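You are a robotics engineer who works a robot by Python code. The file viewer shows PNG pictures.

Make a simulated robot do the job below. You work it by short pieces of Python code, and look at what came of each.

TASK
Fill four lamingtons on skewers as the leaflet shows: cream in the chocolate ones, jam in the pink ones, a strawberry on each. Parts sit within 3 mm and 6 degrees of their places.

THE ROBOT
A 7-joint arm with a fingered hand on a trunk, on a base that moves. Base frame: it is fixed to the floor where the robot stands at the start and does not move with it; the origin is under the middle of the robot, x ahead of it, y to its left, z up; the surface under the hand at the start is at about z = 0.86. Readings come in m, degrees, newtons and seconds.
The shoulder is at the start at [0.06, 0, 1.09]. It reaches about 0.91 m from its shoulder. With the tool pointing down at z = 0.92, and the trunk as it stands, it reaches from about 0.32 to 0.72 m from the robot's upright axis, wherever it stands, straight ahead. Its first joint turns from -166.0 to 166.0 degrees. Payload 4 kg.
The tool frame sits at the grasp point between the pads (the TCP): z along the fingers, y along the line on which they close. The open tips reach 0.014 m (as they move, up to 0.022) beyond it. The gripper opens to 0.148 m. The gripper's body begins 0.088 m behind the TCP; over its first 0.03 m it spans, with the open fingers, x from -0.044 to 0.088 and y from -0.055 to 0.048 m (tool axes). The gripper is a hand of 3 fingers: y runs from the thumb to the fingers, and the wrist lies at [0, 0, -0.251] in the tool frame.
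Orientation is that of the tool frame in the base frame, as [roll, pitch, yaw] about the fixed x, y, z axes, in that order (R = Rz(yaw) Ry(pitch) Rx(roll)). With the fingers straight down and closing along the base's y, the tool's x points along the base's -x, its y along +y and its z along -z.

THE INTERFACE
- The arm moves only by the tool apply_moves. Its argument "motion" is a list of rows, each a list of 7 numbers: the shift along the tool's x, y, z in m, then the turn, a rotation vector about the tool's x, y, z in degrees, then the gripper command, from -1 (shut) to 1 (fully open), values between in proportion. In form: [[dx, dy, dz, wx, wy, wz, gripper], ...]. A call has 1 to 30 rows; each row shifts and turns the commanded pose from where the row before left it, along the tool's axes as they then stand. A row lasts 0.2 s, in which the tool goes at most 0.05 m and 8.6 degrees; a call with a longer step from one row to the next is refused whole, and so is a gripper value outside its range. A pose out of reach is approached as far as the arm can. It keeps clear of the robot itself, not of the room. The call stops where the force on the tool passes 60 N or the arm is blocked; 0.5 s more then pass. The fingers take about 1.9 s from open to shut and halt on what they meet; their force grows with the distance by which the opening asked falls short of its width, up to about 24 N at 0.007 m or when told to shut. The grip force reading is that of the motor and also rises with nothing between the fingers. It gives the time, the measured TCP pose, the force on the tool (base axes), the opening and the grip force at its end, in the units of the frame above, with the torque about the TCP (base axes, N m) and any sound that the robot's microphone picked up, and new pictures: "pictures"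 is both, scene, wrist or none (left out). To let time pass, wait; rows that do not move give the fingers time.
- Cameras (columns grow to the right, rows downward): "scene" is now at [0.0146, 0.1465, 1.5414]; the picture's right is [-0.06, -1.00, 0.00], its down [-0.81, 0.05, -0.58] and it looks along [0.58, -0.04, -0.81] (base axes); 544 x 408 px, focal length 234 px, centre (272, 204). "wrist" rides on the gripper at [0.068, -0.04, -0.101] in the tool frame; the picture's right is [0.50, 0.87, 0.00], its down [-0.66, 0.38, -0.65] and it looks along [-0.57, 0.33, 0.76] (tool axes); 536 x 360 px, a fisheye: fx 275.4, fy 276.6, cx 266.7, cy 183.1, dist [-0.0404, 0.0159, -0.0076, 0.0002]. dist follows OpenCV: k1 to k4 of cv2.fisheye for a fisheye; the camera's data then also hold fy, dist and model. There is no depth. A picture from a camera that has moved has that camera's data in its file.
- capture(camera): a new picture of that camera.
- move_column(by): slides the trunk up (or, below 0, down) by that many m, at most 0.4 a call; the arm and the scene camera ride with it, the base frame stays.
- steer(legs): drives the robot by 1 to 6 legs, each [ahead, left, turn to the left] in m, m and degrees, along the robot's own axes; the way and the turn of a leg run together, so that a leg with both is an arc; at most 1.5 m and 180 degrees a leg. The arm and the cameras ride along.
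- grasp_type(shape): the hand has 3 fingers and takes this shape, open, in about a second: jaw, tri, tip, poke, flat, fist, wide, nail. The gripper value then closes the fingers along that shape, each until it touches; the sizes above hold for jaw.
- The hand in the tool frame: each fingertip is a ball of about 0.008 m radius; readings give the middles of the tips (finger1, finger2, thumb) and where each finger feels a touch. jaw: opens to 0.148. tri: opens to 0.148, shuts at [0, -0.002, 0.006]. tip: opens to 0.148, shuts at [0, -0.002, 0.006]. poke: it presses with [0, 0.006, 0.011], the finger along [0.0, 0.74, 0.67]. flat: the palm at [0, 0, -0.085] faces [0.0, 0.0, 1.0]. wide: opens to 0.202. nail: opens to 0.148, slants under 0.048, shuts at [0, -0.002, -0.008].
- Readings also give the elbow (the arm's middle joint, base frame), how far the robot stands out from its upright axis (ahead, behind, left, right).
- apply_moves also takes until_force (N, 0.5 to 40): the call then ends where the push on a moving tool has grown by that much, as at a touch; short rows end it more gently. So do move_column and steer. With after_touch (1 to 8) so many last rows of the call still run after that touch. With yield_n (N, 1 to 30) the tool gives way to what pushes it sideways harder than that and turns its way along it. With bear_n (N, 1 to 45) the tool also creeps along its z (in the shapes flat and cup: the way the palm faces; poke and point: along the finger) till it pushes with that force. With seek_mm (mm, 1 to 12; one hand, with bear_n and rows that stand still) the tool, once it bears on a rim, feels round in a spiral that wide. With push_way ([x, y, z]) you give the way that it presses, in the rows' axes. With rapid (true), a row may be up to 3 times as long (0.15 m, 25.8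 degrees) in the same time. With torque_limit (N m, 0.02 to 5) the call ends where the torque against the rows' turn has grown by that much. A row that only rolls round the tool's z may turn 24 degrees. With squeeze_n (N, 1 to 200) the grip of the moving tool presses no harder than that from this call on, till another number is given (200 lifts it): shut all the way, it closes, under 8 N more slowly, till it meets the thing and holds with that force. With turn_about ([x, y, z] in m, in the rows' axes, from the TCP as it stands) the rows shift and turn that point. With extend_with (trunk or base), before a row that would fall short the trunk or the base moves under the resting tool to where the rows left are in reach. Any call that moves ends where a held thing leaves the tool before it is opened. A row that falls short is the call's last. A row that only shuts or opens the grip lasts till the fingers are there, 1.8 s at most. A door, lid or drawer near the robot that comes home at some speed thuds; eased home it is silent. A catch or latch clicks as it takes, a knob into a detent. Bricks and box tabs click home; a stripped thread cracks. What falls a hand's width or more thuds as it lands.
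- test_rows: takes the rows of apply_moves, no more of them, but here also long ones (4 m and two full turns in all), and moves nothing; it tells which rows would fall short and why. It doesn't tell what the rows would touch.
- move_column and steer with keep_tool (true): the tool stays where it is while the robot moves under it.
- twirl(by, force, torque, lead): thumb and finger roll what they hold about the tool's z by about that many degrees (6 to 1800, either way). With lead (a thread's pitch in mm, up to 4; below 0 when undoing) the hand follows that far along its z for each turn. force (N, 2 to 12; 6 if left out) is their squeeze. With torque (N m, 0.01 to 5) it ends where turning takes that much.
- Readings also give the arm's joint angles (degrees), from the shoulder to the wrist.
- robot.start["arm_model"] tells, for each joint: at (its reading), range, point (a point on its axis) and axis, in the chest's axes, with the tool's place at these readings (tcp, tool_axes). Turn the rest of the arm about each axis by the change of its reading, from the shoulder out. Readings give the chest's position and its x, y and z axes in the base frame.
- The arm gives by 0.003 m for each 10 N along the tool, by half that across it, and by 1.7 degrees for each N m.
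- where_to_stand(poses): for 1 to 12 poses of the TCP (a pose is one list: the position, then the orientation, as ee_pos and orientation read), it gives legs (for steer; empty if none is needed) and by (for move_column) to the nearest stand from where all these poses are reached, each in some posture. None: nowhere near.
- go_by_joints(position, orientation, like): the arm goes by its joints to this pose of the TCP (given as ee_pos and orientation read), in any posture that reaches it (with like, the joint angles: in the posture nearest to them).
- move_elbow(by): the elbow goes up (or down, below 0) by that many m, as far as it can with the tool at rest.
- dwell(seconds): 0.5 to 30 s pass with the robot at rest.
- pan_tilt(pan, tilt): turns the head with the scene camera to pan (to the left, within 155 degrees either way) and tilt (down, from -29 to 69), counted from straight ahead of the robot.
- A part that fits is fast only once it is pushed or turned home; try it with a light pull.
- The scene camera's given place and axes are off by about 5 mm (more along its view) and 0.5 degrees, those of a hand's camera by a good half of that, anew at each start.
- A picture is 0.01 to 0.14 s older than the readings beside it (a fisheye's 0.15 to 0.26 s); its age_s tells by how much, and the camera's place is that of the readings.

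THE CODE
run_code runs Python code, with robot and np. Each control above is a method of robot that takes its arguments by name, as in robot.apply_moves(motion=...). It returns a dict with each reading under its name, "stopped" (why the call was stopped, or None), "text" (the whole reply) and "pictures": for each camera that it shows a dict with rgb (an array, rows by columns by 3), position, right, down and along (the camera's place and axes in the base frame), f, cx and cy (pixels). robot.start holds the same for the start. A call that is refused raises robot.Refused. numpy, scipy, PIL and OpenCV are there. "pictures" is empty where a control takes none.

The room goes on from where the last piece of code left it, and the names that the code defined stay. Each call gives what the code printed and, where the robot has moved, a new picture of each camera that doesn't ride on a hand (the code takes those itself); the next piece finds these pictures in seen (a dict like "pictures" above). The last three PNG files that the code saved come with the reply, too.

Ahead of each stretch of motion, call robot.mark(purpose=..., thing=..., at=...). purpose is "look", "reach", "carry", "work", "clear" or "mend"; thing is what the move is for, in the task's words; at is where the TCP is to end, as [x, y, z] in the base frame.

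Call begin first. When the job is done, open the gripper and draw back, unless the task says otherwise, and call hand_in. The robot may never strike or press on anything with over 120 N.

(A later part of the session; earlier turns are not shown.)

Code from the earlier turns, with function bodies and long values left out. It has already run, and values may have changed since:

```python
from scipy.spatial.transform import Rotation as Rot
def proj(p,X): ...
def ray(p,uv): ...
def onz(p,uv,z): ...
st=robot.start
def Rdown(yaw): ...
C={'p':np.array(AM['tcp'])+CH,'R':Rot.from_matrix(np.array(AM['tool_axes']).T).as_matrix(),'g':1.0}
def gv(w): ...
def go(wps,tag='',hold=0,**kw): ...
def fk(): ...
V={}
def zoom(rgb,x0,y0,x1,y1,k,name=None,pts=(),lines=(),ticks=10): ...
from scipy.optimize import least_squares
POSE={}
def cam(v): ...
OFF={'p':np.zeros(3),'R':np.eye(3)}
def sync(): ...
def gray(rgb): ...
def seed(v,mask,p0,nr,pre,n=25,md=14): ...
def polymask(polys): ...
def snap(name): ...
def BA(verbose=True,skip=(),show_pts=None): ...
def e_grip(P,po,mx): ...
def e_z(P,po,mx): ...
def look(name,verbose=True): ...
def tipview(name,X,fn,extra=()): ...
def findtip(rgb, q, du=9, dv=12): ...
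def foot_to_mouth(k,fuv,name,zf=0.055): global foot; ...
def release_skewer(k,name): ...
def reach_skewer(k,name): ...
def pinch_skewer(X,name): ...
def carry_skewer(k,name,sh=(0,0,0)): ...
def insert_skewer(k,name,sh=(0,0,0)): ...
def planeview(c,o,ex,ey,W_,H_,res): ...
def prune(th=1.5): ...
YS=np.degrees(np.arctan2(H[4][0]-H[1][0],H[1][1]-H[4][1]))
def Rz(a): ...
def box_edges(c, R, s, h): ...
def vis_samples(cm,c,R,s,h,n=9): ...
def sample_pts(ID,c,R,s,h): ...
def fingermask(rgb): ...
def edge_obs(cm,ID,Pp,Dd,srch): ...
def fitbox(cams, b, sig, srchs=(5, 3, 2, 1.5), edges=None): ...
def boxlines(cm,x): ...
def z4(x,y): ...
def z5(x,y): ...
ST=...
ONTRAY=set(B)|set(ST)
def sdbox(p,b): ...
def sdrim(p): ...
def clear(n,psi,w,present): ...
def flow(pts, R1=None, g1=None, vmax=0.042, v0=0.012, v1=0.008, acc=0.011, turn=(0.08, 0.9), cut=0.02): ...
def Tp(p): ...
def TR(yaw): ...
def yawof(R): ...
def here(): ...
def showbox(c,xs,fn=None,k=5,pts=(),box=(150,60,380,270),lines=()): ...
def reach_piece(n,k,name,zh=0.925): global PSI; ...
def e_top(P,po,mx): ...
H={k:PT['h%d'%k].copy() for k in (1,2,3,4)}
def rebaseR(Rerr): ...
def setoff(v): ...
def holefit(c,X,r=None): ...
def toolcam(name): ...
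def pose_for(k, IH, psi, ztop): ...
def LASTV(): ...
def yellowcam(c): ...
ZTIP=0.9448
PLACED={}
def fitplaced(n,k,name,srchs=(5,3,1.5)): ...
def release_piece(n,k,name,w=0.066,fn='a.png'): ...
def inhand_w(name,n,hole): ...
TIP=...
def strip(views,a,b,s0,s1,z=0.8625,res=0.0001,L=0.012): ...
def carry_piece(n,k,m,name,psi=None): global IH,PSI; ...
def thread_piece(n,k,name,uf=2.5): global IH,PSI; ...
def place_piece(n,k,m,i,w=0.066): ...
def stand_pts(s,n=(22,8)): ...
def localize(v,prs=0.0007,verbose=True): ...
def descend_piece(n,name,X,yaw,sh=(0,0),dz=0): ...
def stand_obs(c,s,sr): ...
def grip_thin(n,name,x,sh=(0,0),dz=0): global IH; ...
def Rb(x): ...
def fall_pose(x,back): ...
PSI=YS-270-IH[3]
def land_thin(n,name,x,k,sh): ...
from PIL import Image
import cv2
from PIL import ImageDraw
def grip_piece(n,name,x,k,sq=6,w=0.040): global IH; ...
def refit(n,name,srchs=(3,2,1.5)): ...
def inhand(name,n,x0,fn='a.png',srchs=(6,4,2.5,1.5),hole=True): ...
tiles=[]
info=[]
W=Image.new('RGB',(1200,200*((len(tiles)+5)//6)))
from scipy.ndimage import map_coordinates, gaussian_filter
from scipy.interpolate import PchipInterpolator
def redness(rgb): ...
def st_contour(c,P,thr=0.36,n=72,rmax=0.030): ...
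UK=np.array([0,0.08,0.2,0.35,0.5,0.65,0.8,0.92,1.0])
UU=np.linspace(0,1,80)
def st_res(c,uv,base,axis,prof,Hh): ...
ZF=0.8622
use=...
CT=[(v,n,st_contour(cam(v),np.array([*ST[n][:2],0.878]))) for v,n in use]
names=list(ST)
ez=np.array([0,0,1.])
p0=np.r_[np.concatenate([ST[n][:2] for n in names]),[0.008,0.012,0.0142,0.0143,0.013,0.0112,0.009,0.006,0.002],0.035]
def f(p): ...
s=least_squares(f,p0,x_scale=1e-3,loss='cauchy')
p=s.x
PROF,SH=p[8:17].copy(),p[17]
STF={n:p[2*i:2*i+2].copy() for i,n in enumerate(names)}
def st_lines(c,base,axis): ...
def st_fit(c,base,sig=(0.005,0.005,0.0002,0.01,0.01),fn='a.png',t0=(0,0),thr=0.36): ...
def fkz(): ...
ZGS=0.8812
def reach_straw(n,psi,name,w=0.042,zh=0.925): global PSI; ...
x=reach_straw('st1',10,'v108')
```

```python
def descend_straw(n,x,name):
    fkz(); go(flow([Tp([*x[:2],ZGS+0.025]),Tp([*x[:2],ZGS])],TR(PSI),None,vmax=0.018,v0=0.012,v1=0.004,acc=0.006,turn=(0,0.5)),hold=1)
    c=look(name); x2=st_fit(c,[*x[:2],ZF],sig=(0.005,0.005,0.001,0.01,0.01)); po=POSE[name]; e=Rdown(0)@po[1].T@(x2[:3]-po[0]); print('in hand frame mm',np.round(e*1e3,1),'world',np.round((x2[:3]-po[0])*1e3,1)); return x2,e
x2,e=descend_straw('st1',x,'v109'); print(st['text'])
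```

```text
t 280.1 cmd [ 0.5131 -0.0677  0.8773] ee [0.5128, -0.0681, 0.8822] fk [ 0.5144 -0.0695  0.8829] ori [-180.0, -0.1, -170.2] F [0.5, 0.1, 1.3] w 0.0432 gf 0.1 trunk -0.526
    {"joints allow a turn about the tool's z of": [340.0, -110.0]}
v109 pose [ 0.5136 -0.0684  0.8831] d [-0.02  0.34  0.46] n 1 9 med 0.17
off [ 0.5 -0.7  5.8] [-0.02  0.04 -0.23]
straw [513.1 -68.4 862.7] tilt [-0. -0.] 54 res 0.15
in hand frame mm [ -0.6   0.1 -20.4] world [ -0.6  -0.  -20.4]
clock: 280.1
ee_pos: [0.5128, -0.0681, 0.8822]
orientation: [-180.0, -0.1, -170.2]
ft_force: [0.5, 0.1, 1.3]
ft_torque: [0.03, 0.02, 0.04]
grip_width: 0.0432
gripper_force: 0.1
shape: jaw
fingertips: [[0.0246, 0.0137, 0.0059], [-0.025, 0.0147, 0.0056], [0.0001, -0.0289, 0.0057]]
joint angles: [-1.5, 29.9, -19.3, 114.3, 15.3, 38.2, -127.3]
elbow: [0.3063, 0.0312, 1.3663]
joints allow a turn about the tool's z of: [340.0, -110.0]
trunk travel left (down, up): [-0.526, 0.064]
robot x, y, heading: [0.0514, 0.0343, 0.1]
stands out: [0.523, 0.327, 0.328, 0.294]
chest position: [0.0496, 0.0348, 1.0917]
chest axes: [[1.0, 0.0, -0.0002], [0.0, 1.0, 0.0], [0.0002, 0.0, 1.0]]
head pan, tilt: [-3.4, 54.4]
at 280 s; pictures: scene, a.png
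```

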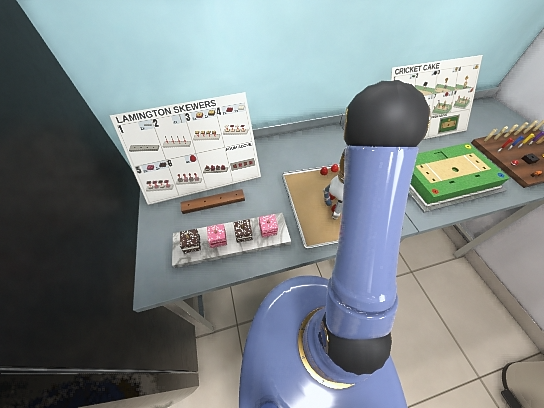

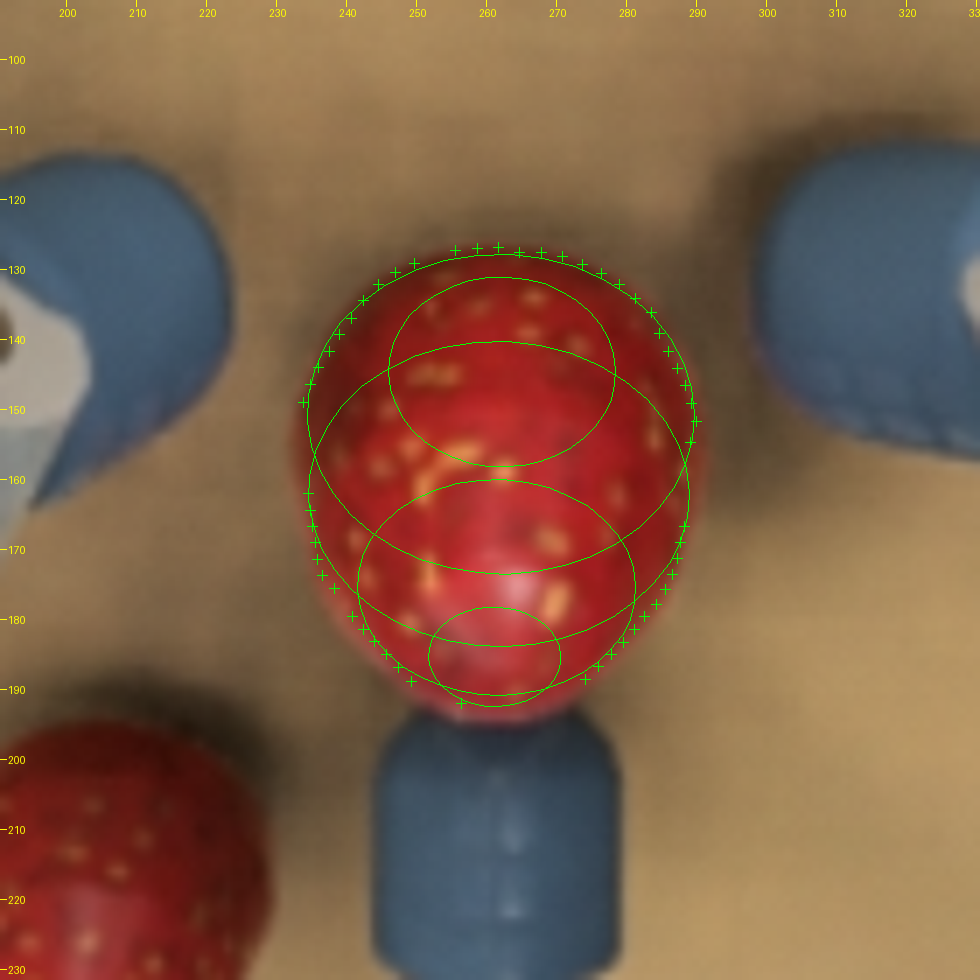

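```python
p1=C['p']+[-0.0004,0,-0.0015]
go([(p1,None,gv(0.036)),(p1,None,gv(0.019))],hold=2,squeeze_n=4); print(st['text'])
snap('v109g'); ct=toolcam('v109g')
IS=st_fit(ct,[e[0],e[1],e[2]+0.0015],sig=(0.003,0.003,0.0005,3,3))
```

```text
t 281.5 cmd [ 0.5127 -0.0677  0.8758] ee [0.5132, -0.0689, 0.8823] fk [ 0.513  -0.0686  0.8809] ori [-179.9, 0.0, -170.2] F [-0.5, -0.2, -0.5] w 0.0256 gf 4.1 trunk -0.526
    {'mean force': [0.1, 0.05, 0.01], 'touch': [[0.0123, 0.0082, 0.0053], [-0.0131, 0.0081, 0.0058], [-0.0019, -0.0138, 0.0061]], "joints allow a turn about the tool's z of": [340.0, -110.0]}
clock: 281.5
ee_pos: [0.5132, -0.0689, 0.8823]
orientation: [-179.9, 0.0, -170.2]
ft_force: [-0.5, -0.2, -0.5]
mean force: [0.1, 0.05, 0.01]
ft_torque: [0.01, -0.01, 0.02]
grip_width: 0.0256
gripper_force: 4.1
shape: jaw
fingertips: [[0.0177, 0.01, 0.0059], [-0.0185, 0.0109, 0.0065], [0.0005, -0.0207, 0.0065]]
touch: [[0.0123, 0.0082, 0.0053], [-0.0131, 0.0081, 0.0058], [-0.0019, -0.0138, 0.0061]]
joint angles: [-1.5, 30.0, -19.2, 114.6, 15.4, 37.9, -127.4]
elbow: [0.308, 0.0266, 1.3681]
joints allow a turn about the tool's z of: [340.0, -110.0]
trunk travel left (down, up): [-0.526, 0.064]
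robot x, y, heading: [0.0514, 0.0343, 0.1]
stands out: [0.52, 0.327, 0.328, 0.294]
chest position: [0.0495, 0.0348, 1.0917]
chest axes: [[1.0, 0.0, -0.0001], [0.0, 1.0, 0.0], [0.0001, 0.0, 1.0]]
head pan, tilt: [-3.4, 54.4]
straw [  0.2   1.1 -18. ] tilt [1.3 1.9] 54 res 0.16
at 282 s; pictures: scene, a.png
```

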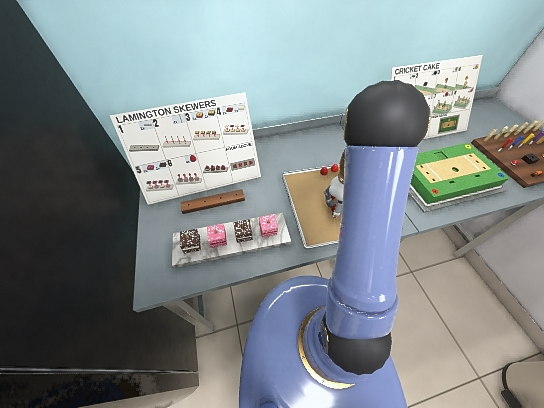

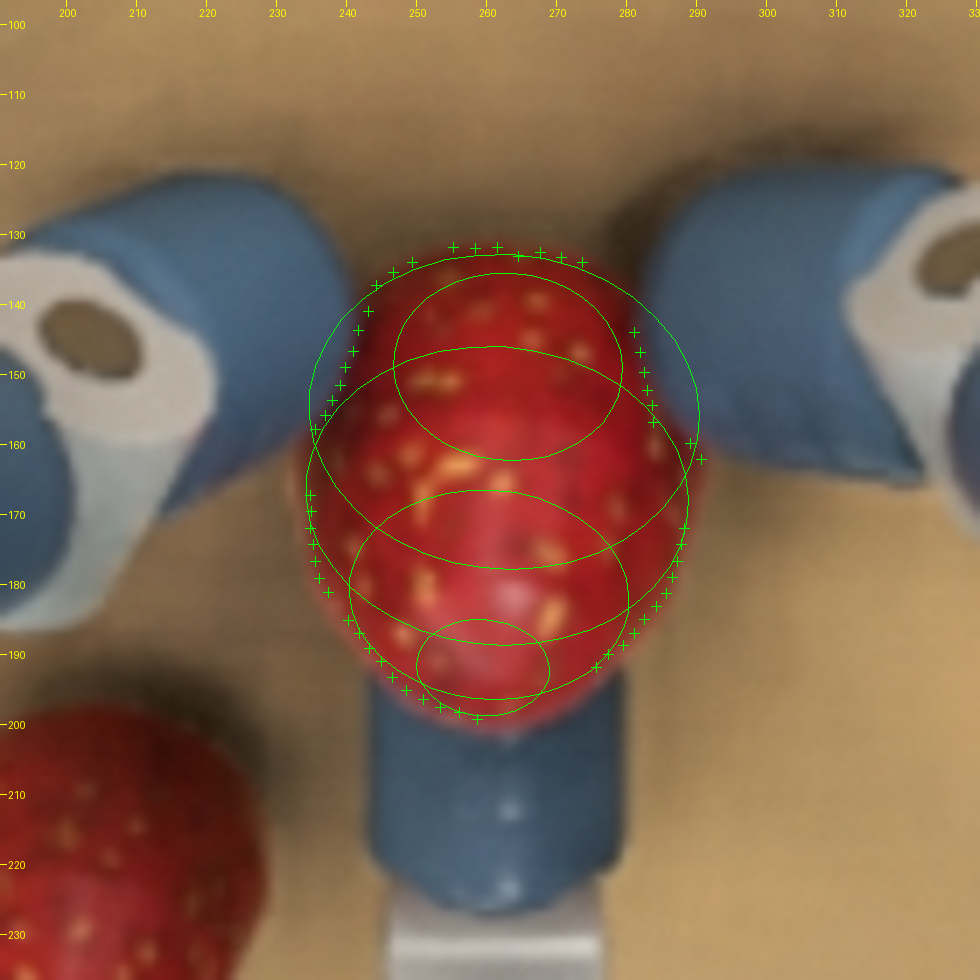

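```python
IS=st_fit(ct,[0.0004,0.0004,-0.0183],sig=(0.003,0.003,0.0004,0.01,0.01),fn=None); GV='v109g'
ZTOPS=0.9260
def st_shift(v0,v1):
    # image shift of the strawberry's seeds between two in-hand pictures
    def pre(v):
        g=V[v]['rgb'][...,1].astype(np.float32); return g-cv2.GaussianBlur(g,(0,0),3)
    a,b=pre(v0),pre(v1); out=[]
    for (x0,y0,x1,y1) in [(247,137,277,160),(243,160,281,188)]:
        m=cv2.matchTemplate(b[y0-12:y1+12,x0-12:x1+12],a[y0:y1,x0:x1],cv2.TM_CCOEFF_NORMED); j,i=np.unravel_index(m.argmax(),m.shape)
        sub=lambda l,c_,r: 0.5*(l-r)/(l-2*c_+r)
        dx=i-12+(sub(m[j,i-1],m[j,i],m[j,i+1]) if 0<i<24 else 0); dy=j-12+(sub(m[j-1,i],m[j,i],m[j+1,i]) if 0<j<24 else 0); out.append((dx,dy,m.max()))
    return np.round(np.array(out,float),2)
def carry_straw(k,psi,name):
    global PSI
    PSI=psi; t=np.array([TIP[k][0],TIP[k][1],ZTIP+0.005])-Rz(PSI)@IS[:3]; zc=t[2]+0.016
    robot.mark(purpose='carry',thing='strawberry',at=list(np.array([H[k][0],H[k][1],ZTOPS])-Rz(PSI)@IS[:3]))
    p0=here(); d=np.append(t[:2]-p0[:2],0); L_=np.linalg.norm(d); d/=L_
    r=go(flow([Tp(p0+[0,0,0.055]),Tp(np.append((p0+d*min(0.07,L_*0.3))[:2],zc)),Tp([t[0],t[1],zc]),Tp(t)],TR(PSI),None,v0=0.006,v1=0.006,acc=0.008,cut=0.02,turn=(0.13,0.93)),hold=1,wmax=8.5)
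    if r['stopped']: sync()
    c=look(name); po=POSE[name]; X=po[0]+po[1]@Rdown(0).T@IS[:3]; print('shift px',st_shift(GV,name).tolist()); print('base over',X,'err to tip mm',np.round((X-TIP[k])*1e3,1))
    a=Image.fromarray(V[GV]['rgb']).crop((200,70,325,235)).resize((500,660),Image.BICUBIC); b=Image.fromarray(V[name]['rgb']).crop((200,70,325,235)).resize((500,660),Image.BICUBIC)
    W=Image.new('RGB',(1000,660)); W.paste(a,(0,0)); W.paste(b,(500,0)); W.save('a.png'); return X
X=carry_straw(1,0,'v110'); print(st['text'])
Image.fromarray(V['v110']['rgb']).resize((1072,720),Image.LANCZOS).save('now.png')
```

```text
straw [  0.5   0.5 -17.6] tilt [0. 0.] 56 res 0.18
t 285.7 cmd [0.3972 0.4045 0.9616] ee [0.3971, 0.4039, 0.967] fk [0.3986 0.4024 0.9664] ori [-179.8, 0.2, -179.8] F [-0.4, -0.2, -0.4] w 0.0248 gf 3.7 trunk -0.526
    {'touch': [[0.0109, 0.0099, 0.0065], [-0.013, 0.0076, 0.006], [-0.0025, -0.014, 0.0054]], "joints allow a turn about the tool's z of": [260.0, -180.0]}
v110 pose [0.3977 0.4026 0.968 ] d [-0.35 -0.2   1.28] n 11 21 med 0.15
off [ 0.5 -1.9  6.4] [-0.12 -0.18  0.17]
shift px [[0.46, 0.97, 0.9], [1.13, 1.11, 0.87]]
base over [0.3983 0.4031 0.9504] err to tip mm [ 0.1 -1.2  5.6]
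clock: 285.7
ee_pos: [0.3971, 0.4039, 0.967]
orientation: [-179.8, 0.2, -179.8]
ft_force: [-0.4, -0.2, -0.4]
ft_torque: [-0.01, 0.01, -0.04]
grip_width: 0.0248
gripper_force: 3.7
shape: jaw
fingertips: [[0.0177, 0.01, 0.0059], [-0.0185, 0.0109, 0.0065], [0.0005, -0.0207, 0.0065]]
touch: [[0.0109, 0.0099, 0.0065], [-0.013, 0.0076, 0.006], [-0.0025, -0.014, 0.0054]]
joint angles: [-57.0, 26.7, -6.5, 99.1, 3.4, 54.4, -41.0]
elbow: [0.212, 0.1875, 1.3785]
joints allow a turn about the tool's z of: [260.0, -180.0]
trunk travel left (down, up): [-0.526, 0.064]
robot x, y, heading: [0.0514, 0.0343, 0.1]
stands out: [0.407, 0.327, 0.425, 0.294]
chest position: [0.0494, 0.035, 1.0918]
chest axes: [[1.0, 0.0, 0.0], [0.0, 1.0, -0.0002], [0.0, 0.0002, 1.0]]
head pan, tilt: [-3.4, 54.4]
at 286 s; pictures: scene, a.png, now.png
```

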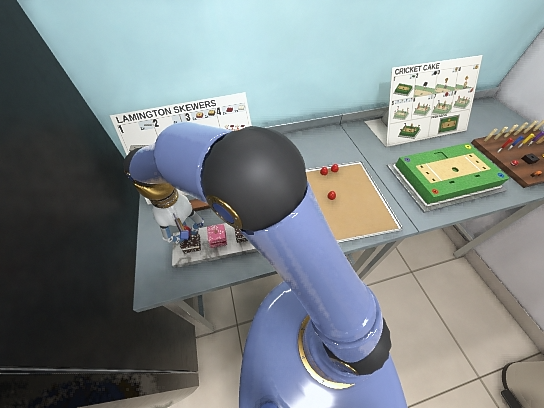

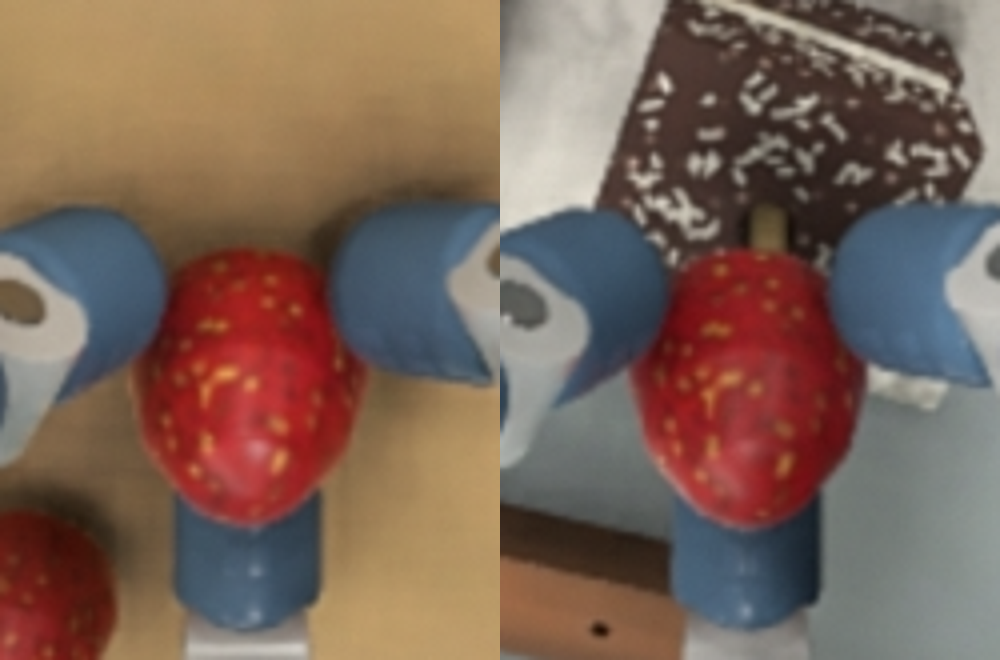

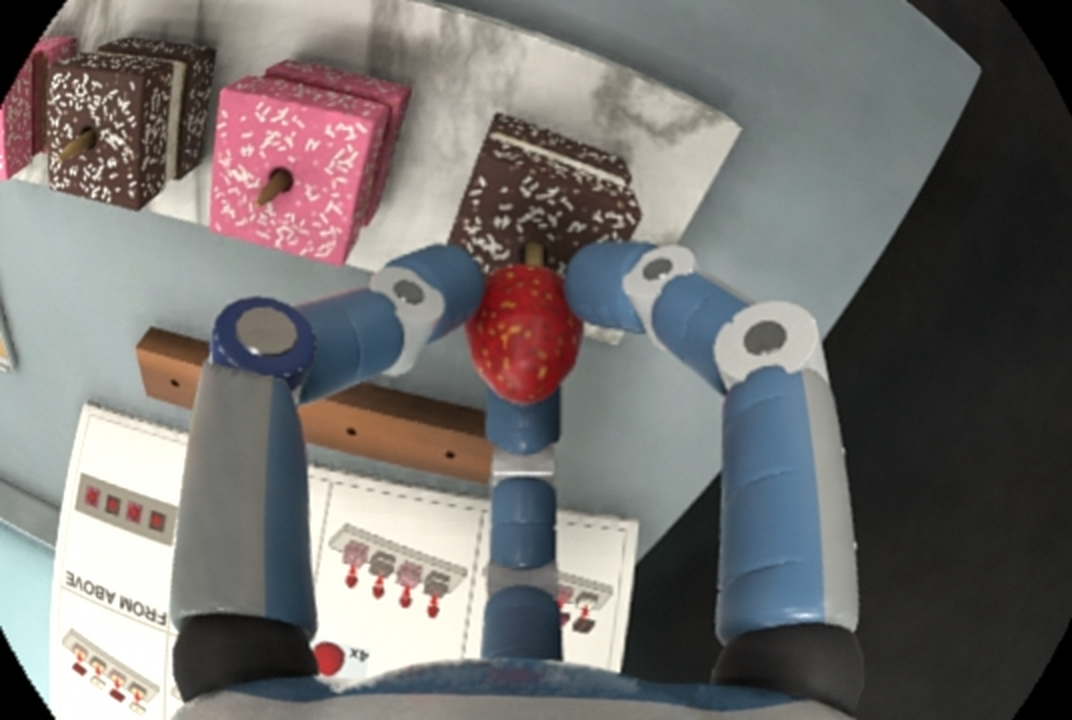

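```python
def thread_straw(k,name,uf=2.5):
    t=Tp(np.array([H[k][0],H[k][1],ZTOPS])-Rz(PSI)@IS[:3]); robot.mark(purpose='carry',thing='strawberry',at=list(t+OFF['p']))
    z0=C['p'][2]; a=t[:2]+(TIP[k]-H[k])[:2]*0.6
    r=go([([a[0],a[1],z0-0.002],None,None,0.004),([a[0],a[1],z0-0.011],None,None,0.003),([t[0],t[1],t[2]+0.003],None,None,0.004),(t+[0,0,-0.005],None,None,0.002)],until_force=uf)
    if r['stopped']: C['p'][2]=fk()[0][2]-OFF['p'][2]-0.0008
    c=look(name); po=POSE[name]; X=po[0]+po[1]@Rdown(0).T@IS[:3]; sh_=st_shift(GV,name); print('shift px',sh_.tolist()); print('base at',X,'err mm',np.round((X-[H[k][0],H[k][1],ZTOPS])*1e3,1), 'touch',st.get('touch'))
    a=Image.fromarray(V[GV]['rgb']).crop((200,70,325,235)).resize((500,660),Image.BICUBIC); b=Image.fromarray(V[name]['rgb']).crop((200,70,325,235)).resize((500,660),Image.BICUBIC)
    W=Image.new('RGB',(1000,660)); W.paste(a,(0,0)); W.paste(b,(500,0)); W.save('b.png'); return X,sh_
IS[:2]+=[0.0002,0.0005]
X,sh_=thread_straw(1,'v111'); print(st['text'])
```

```text
t 288.1 cmd [0.3956 0.4056 0.9322] ee [0.395, 0.4035, 0.9461] fk [0.3962 0.4046 0.9453] ori [-179.9, 0.2, -179.8] F [0.5, -0.1, 1.6] w 0.0252 gf 3.4 trunk -0.526
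    {'stopped': "stopped in row 9: the force on the tool changed by as much as was asked; the commanded pose now lies on the row's line, as far along as the tool got", 'touch': [[0.0114, 0.0093, 0.0071], [-0.013, 0.0084, 0.005], [-0.0029, -0.0136, 0.0057]], "joints allow a turn about the tool's z of": [260.0, -180.0], 'stopped in row 9': "the force on the tool changed by as much as was asked; the commanded pose now lies on the row's line, as far along as the tool got"}
v111 pose [0.3958 0.405  0.9453] d [ 0.24  0.35 -0.25] n 13 17 med 0.16
off [ 0.2 -0.6  7.2] [-0.04 -0.16  0.23]
shift px [[0.26, 0.66, 0.9], [0.37, 0.49, 0.81]]
base at [0.3966 0.406  0.9277] err mm [-0.3  1.3  1.7] touch [[0.0114, 0.0093, 0.0071], [-0.013, 0.0084, 0.005], [-0.0029, -0.0136, 0.0057]]
clock: 288.1
ee_pos: [0.395, 0.4035, 0.9461]
orientation: [-179.9, 0.2, -179.8]
ft_force: [0.5, -0.1, 1.6]
ft_torque: [-0.01, -0.03, 0.0]
grip_width: 0.0252
gripper_force: 3.4
shape: jaw
fingertips: [[0.0177, 0.01, 0.0059], [-0.0183, 0.0109, 0.006], [0.0005, -0.0207, 0.0065]]
touch: [[0.0114, 0.0093, 0.0071], [-0.013, 0.0084, 0.005], [-0.0029, -0.0136, 0.0057]]
joint angles: [-57.1, 28.5, -6.1, 100.4, 3.5, 51.2, -40.7]
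elbow: [0.2179, 0.1965, 1.3698]
joints allow a turn about the tool's z of: [260.0, -180.0]
trunk travel left (down, up): [-0.526, 0.064]
robot x, y, heading: [0.0514, 0.0343, 0.1]
stands out: [0.405, 0.327, 0.427, 0.294]
chest position: [0.0494, 0.0349, 1.0918]
chest axes: [[1.0, 0.0, 0.0], [0.0, 1.0, -0.0001], [0.0, 0.0001, 1.0]]
head pan, tilt: [-3.4, 54.4]
stopped in row 9: the force on the tool changed by as much as was asked; the commanded pose now lies on the row's line, as far along as the tool got
at 288 s; pictures: scene, b.png
```

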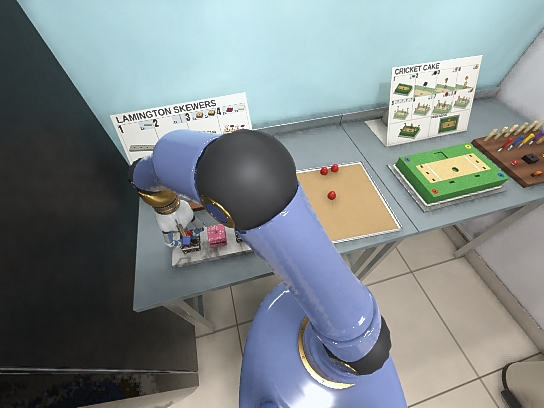

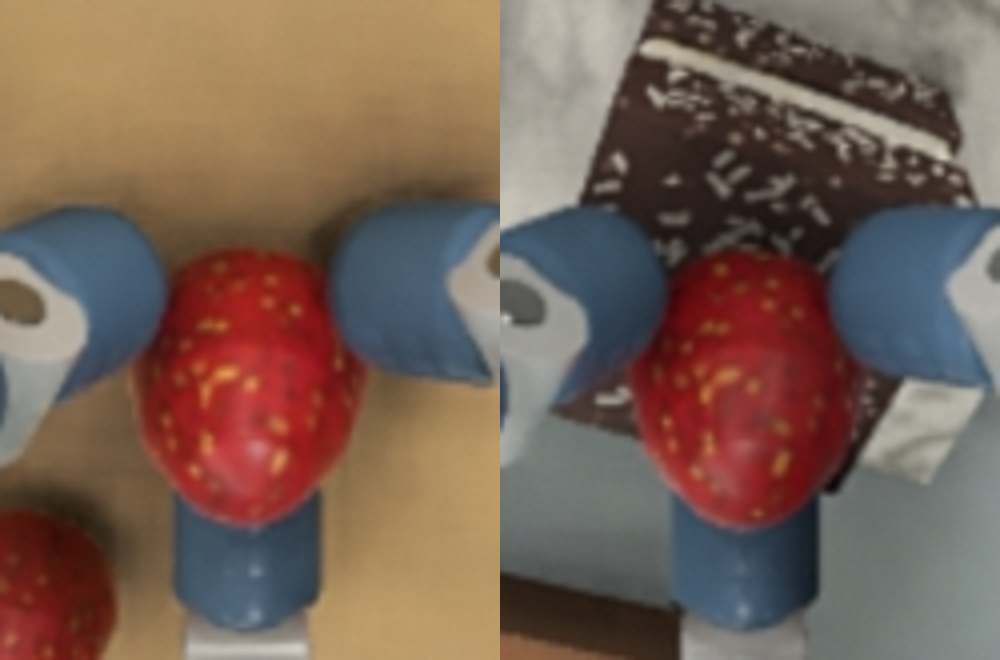

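```python
def release_straw(n,k,name,w=0.042,zt=0.986):
    robot.mark(purpose='clear',thing='strawberry',at=[H[k][0],H[k][1],zt]); ONTRAY.discard(n)
    p0=C['p'].copy(); top=np.array([p0[0],p0[1],zt-OFF['p'][2]])
    go([(p0,None,gv(w))]+flow([top],None,gv(w),vmax=0.025,v0=0.005,v1=0.012,acc=0.009))
    c=look(name); x=st_fit(c,[H[k][0],H[k][1],ZTOPS+0.0003],sig=(0.003,0.003,0.0005,2,2),thr=0.45); print('PLACED',n,k,'err mm',np.round((x[:3]-[H[k][0],H[k][1],ZTOPS])*1e3,1)); PLACED[n]=x
    Image.fromarray(V[name]['rgb']).resize((1072,720),Image.LANCZOS).save('now.png')
release_straw('st1',1,'v112')
```

```text
t 290.3 cmd [0.3956 0.4056 0.9788] ee [0.3958, 0.4037, 0.9869] fk [0.3973 0.4042 0.9865] ori [-179.9, 0.2, -179.8] F [-0.5, 0.1, 0.3] w 0.0423 gf 0.1 trunk -0.526
    {"joints allow a turn about the tool's z of": [260.0, -180.0]}
v112 pose [0.3957 0.4036 0.9848] d [-0.45 -0.54 -1.85] n 10 24 med 0.12
off [ 0.1 -2.   6.1] [ 0.04 -0.22  0.28]
straw [397.2 405.9 924.2] tilt [-3.9  3.1] 49 res 0.27
PLACED st1 1 err mm [ 0.4  1.2 -1.8]
at 290 s; pictures: scene, a.png, now.png
```

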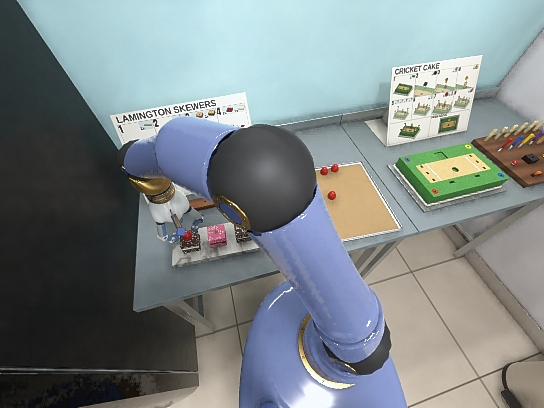

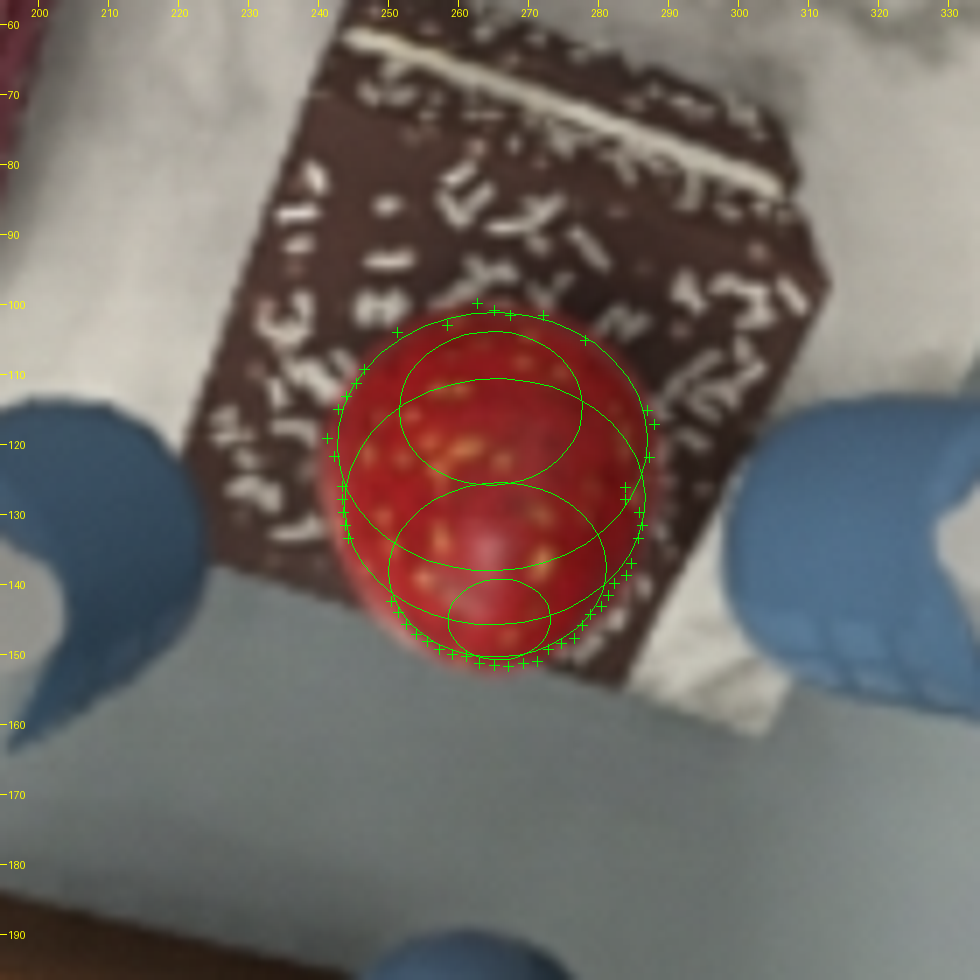

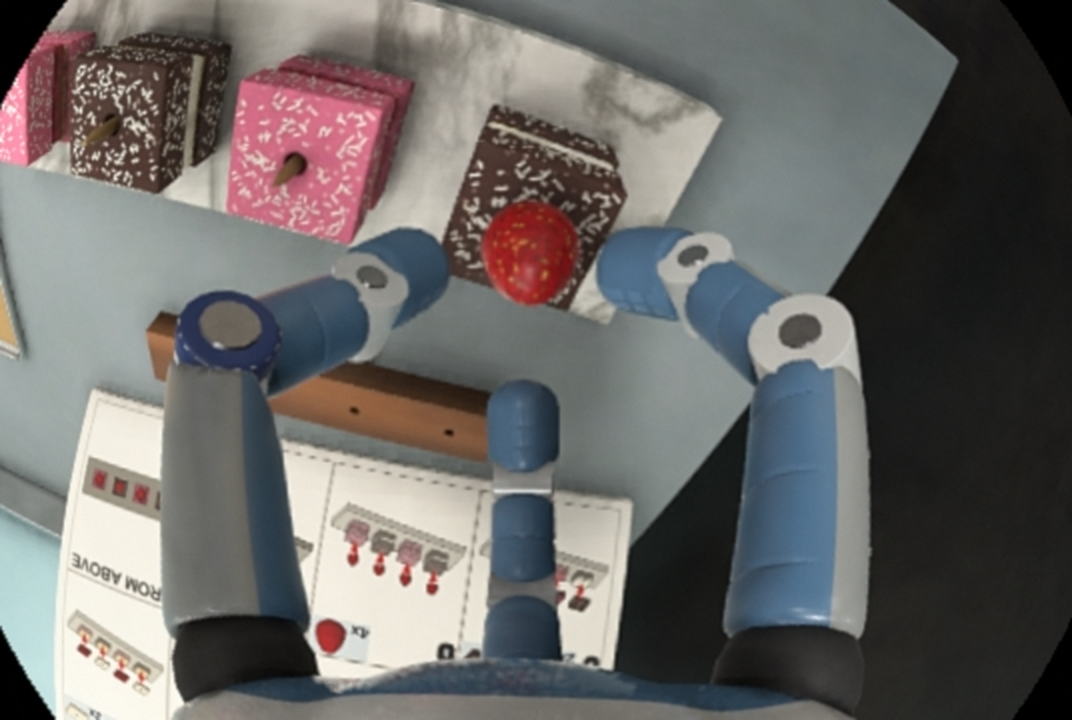

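```python
for v,k,uv in [('v112',2,(138.3,92.3)),('v110',2,(129.3,102.3)),('v112',3,(43,71.5)),('v110',3,(31,79.5))]:
    print(v,k,np.round((onz(cam(v),uv,ZTIP)-H[k])[:2]*1e3,1), np.round(proj(cam(v),[*H[k][:2],ZTIP]),1))
x=reach_straw('st2',0,'v113')
if np.linalg.norm(x[:2]-ST['st2'])<0.003:
    ZGS=0.8803
    x2,e=descend_straw('st2',x,'v114'); print(st['text'])
```

```text
v112 2 [-0.9  0.8] [136.8  93.1]
v110 2 [-1.   0.8] [127.6 103.3]
v112 3 [-0.7  1.7] [41.4 71.8]
v110 3 [-1.4  3.2] [27.8 80. ]
t 294.0 cmd [ 0.5714 -0.0637  0.9178] ee [0.5717, -0.0649, 0.9246] fk [ 0.5726 -0.0653  0.9236] ori [-179.9, 0.1, -179.8] F [0.0, 0.0, 0.2] w 0.0423 gf 0.1 trunk -0.526
    {"joints allow a turn about the tool's z of": [320.0, -120.0]}
v113 pose [ 0.5723 -0.0656  0.924 ] d [-0.06 -0.01  0.18] n 8 0 med 0.1
off [ 0.9 -1.9  6.3] [ 0.01 -0.13  0.25]
straw [571.5 -66.2 863.5] tilt [-0.  0.] 70 res 0.17
shift [-0.  -0.5]
t 295.2 cmd [ 0.5706 -0.0643  0.875 ] ee [0.5714, -0.0662, 0.8816] fk [ 0.5724 -0.0666  0.8821] ori [-179.9, 0.1, -179.8] F [0.2, 0.2, 0.8] w 0.0423 gf 0.0 trunk -0.526
    {"joints allow a turn about the tool's z of": [320.0, -120.0]}
v114 pose [ 0.5719 -0.0668  0.8833] d [0.09 0.07 1.51] n 5 0 med 0.16
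off [ 1.3 -2.4  8.3] [ 0.04 -0.16  0.23]
straw [571.8 -66.3 862.4] tilt [-0. -0.] 51 res 0.16
in hand frame mm [ -0.2   0.5 -20.9] world [ -0.1   0.5 -20.9]
clock: 295.2
ee_pos: [0.5714, -0.0662, 0.8816]
orientation: [-179.9, 0.1, -179.8]
ft_force: [0.2, 0.2, 0.8]
ft_torque: [-0.01, -0.01, -0.05]
grip_width: 0.0423
gripper_force: 0.0
shape: jaw
fingertips: [[0.025, 0.0142, 0.0057], [-0.0246, 0.0135, 0.0058], [0.0, -0.0287, 0.0059]]
joint angles: [-1.1, 36.7, -17.8, 101.5, 15.3, 44.0, -114.7]
elbow: [0.3384, 0.0274, 1.3425]
joints allow a turn about the tool's z of: [320.0, -120.0]
trunk travel left (down, up): [-0.526, 0.064]
robot x, y, heading: [0.0514, 0.0343, 0.1]
stands out: [0.586, 0.327, 0.328, 0.294]
chest position: [0.0496, 0.0348, 1.0919]
chest axes: [[1.0, 0.0, -0.0002], [0.0, 1.0, 0.0], [0.0002, 0.0, 1.0]]
head pan, tilt: [-3.4, 54.4]
at 295 s; pictures: scene, a.png
```

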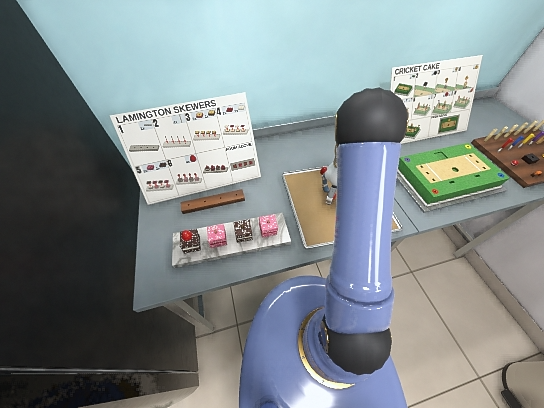

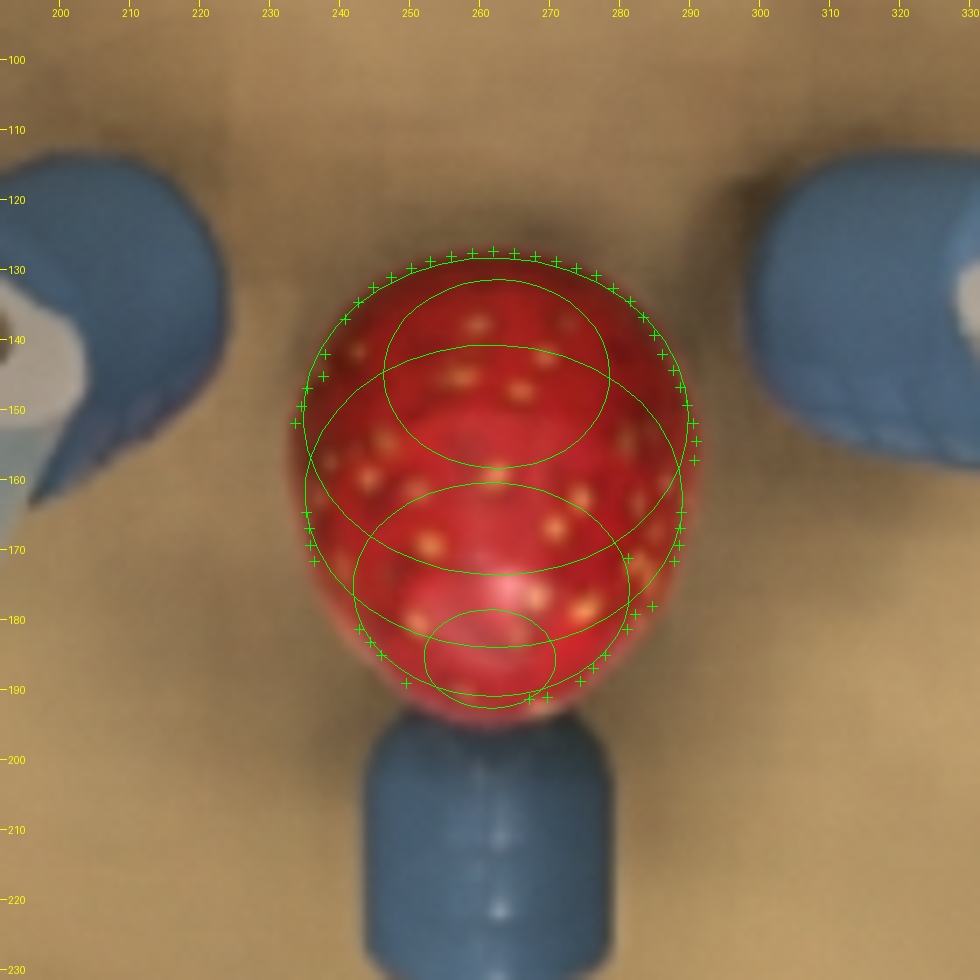

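```python
def grip_straw(name,x2,e,dz):
    global IS,GV,ZFK
    w_=(x2[:2]-POSE[name][0][:2]); p1=C['p']+[w_[0]*0.7,w_[1]*0.7,-dz]
    go([(p1,None,gv(0.036)),(p1,None,gv(0.019))],hold=2,squeeze_n=4); ZFK=fk()[0][2]
    GV=name+'g'; snap(GV); IS=st_fit(toolcam(GV),[0.0004,0.0004,e[2]+dz+0.0005],sig=(0.002,0.002,0.0004,0.01,0.01),fn='c.png')
    F=np.array(st['fingertips'])[:,:2]; cen=np.linalg.solve(2*(F[1:]-F[0]),(F[1:]**2).sum(1)-(F[0]**2).sum()); print('tips centre',np.round(cen*[-1,1]*1e3,1),st['touch'],st['grip_width'])
    fkz(); IS[2]=-(ZFK-0.0005-0.8617)
    return all(t is not None for t in st['touch']) and 0.022<st['grip_width']<0.03 and np.linalg.norm(IS[:2])<0.003
TIP[2]=np.r_[H[2][:2]+[-0.0002,0.0004],ZTIP]
ok=grip_straw('v114',x2,e,0.0012); print(ok,IS)
if ok: X=carry_straw(2,0,'v115'); Image.fromarray(V['v115']['rgb']).resize((1072,720),Image.LANCZOS).save('now.png')
```

```text
t 297.1 cmd [ 0.5705 -0.064   0.8738] ee [0.5717, -0.0659, 0.8809] fk [ 0.5726 -0.0661  0.8817] ori [-179.9, 0.2, -179.8] F [0.7, -0.5, 0.8] w 0.0257 gf 4.1 trunk -0.526
    {'mean force': [0.0, -0.12, 0.7], 'touch': [[0.0119, 0.0072, 0.0061], [-0.014, 0.0083, 0.0057], [0.0012, -0.0141, 0.0061]], "joints allow a turn about the tool's z of": [320.0, -120.0]}
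straw [  0.3   0.7 -18.6] tilt [0. 0.] 56 res 0.23
tips centre [-0. -0.] [[0.0119, 0.0072, 0.0061], [-0.014, 0.0083, 0.0057], [0.0012, -0.0141, 0.0061]] 0.0257
True [ 0.0003  0.0007 -0.0195  0.      0.0001]
t 300.9 cmd [0.4088 0.3282 0.9619] ee [0.4084, 0.3271, 0.9681] fk [0.409  0.3258 0.9696] ori [-179.9, -0.1, -179.8] F [-0.2, 0.7, 0.7] w 0.0274 gf 3.4 trunk -0.526
    {'touch': [[0.012, 0.008, 0.0055], [-0.0127, 0.0077, 0.0071], [-0.0003, -0.0141, 0.0066]], "joints allow a turn about the tool's z of": [270.0, -180.0]}
v115 pose [0.4068 0.3265 0.9704] d [-1.54 -0.2   1.45] n 7 26 med 0.28
off [-2.  -1.7  8.5] [ 0.03 -0.18 -0.01]
shift px [[-0.3, 0.3, 0.9], [-0.02, 0.09, 0.93]]
base over [0.4071 0.3272 0.9509] err to tip mm [-3.1  0.7  6.1]
at 301 s; pictures: scene, c.png, a.png, now.png
```

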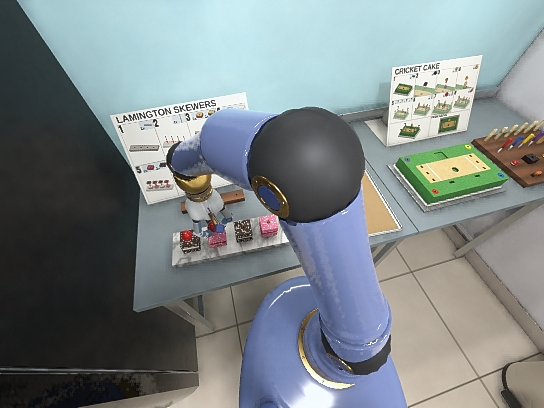

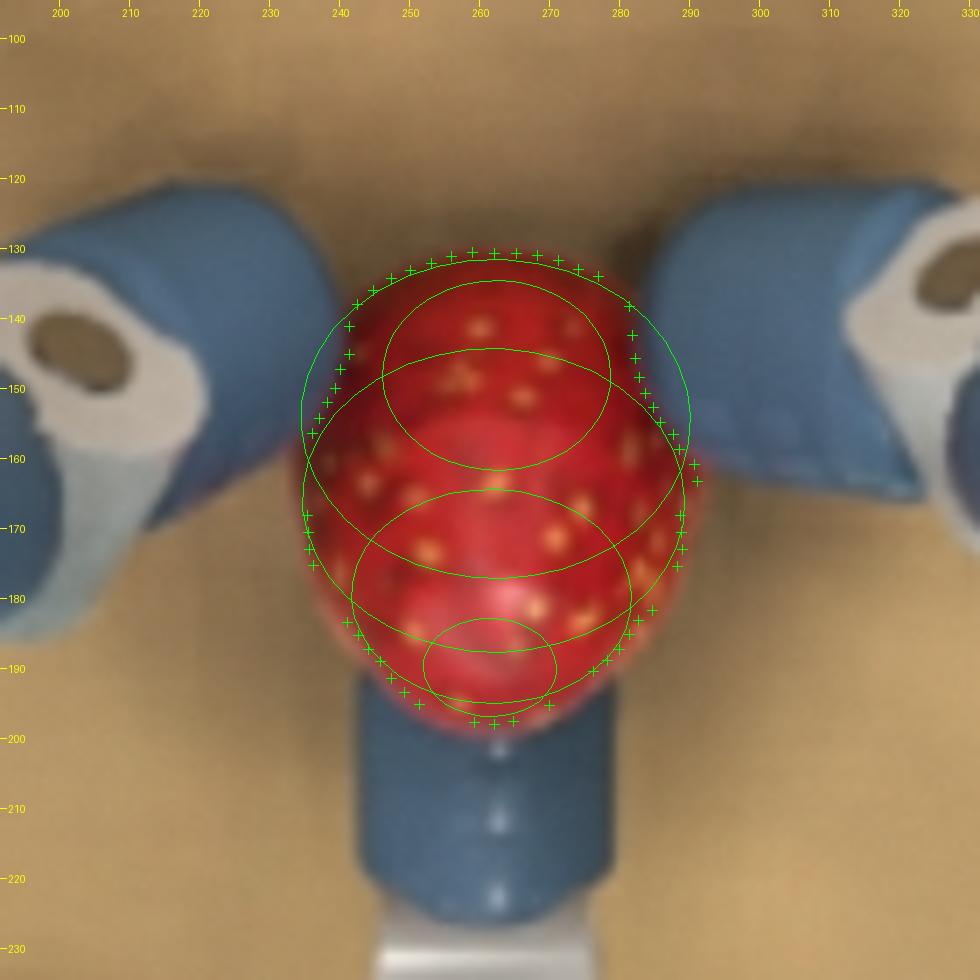

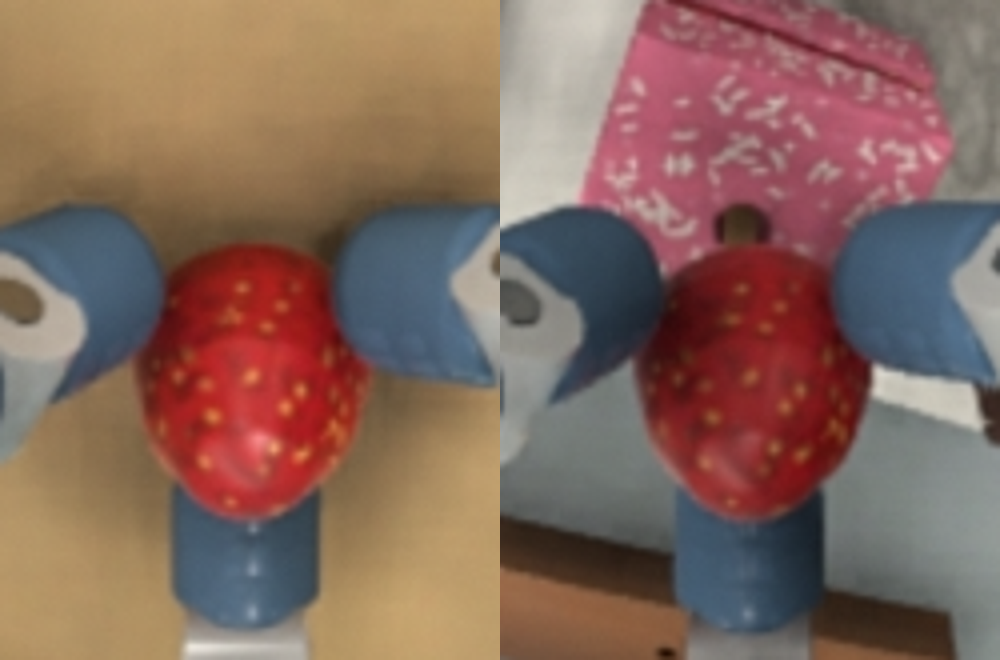

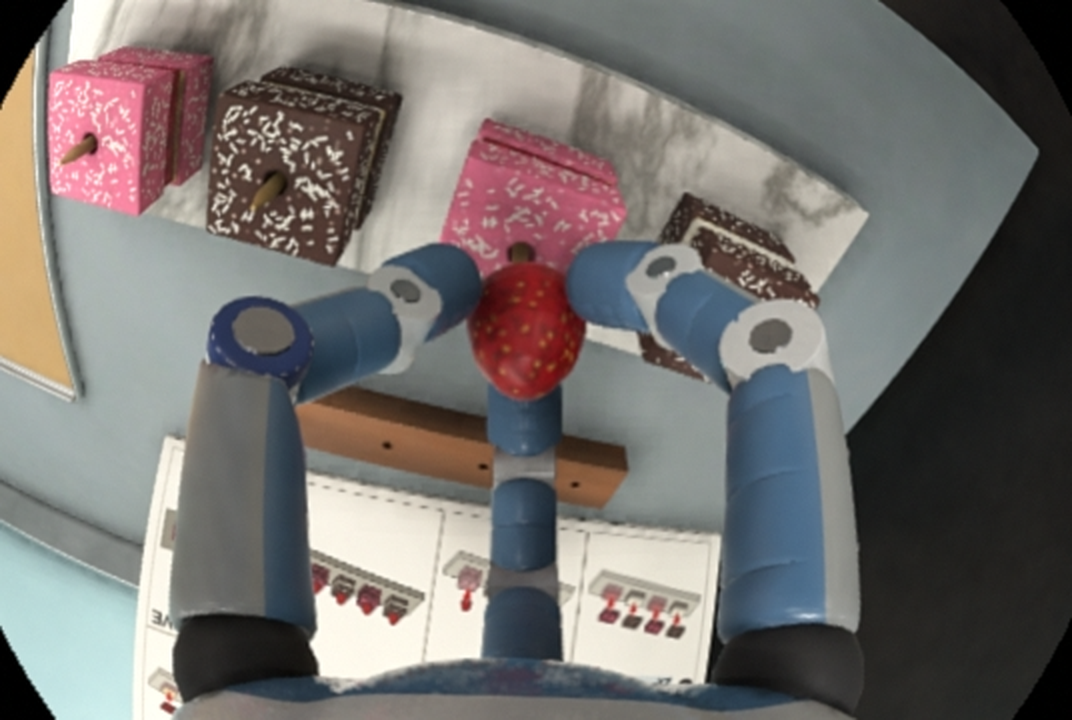

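```python
c=cam('v115'); print(np.round((onz(c,(260.4,126.8),ZTOPS)-H[2])[:2]*1e3,1))
c0=cam('v110'); print(np.round((onz(c0,(266.8,127.3),ZTOPS)-H[1])[:2]*1e3,1))
for k,uv in [(3,(125.7,105.5)),(4,(31,81.3))]: print(k,np.round((onz(c,uv,ZTIP)-H[k])[:2]*1e3,1))
def sq(k,z,s=0.049,dxy=(0,0)):
    u=np.array([[1,1],[1,-1],[-1,-1],[-1,1],[1,1]])*s/2; P=np.concatenate([np.linspace(u[i],u[i+1],8) for i in range(4)])
    return np.c_[P@Rz(YS)[:2,:2].T+H[k][:2]+dxy,np.full(len(P),z)]
zoom(c['rgb'],90,20,330,160,5,'a.png',pts=[proj(c,[*H[k][:2],ZTOPS]) for k in (2,3)]+[proj(c,[*H[3][:2],ZTIP])],lines=[proj(c,sq(k,ZTOPS)) for k in (2,3)])
```

```text
[-1.2  0.4]
[0.5 0.7]
3 [-1.4  1.3]
4 [-3.6  4. ]
at 301 s; pictures: a.png
```

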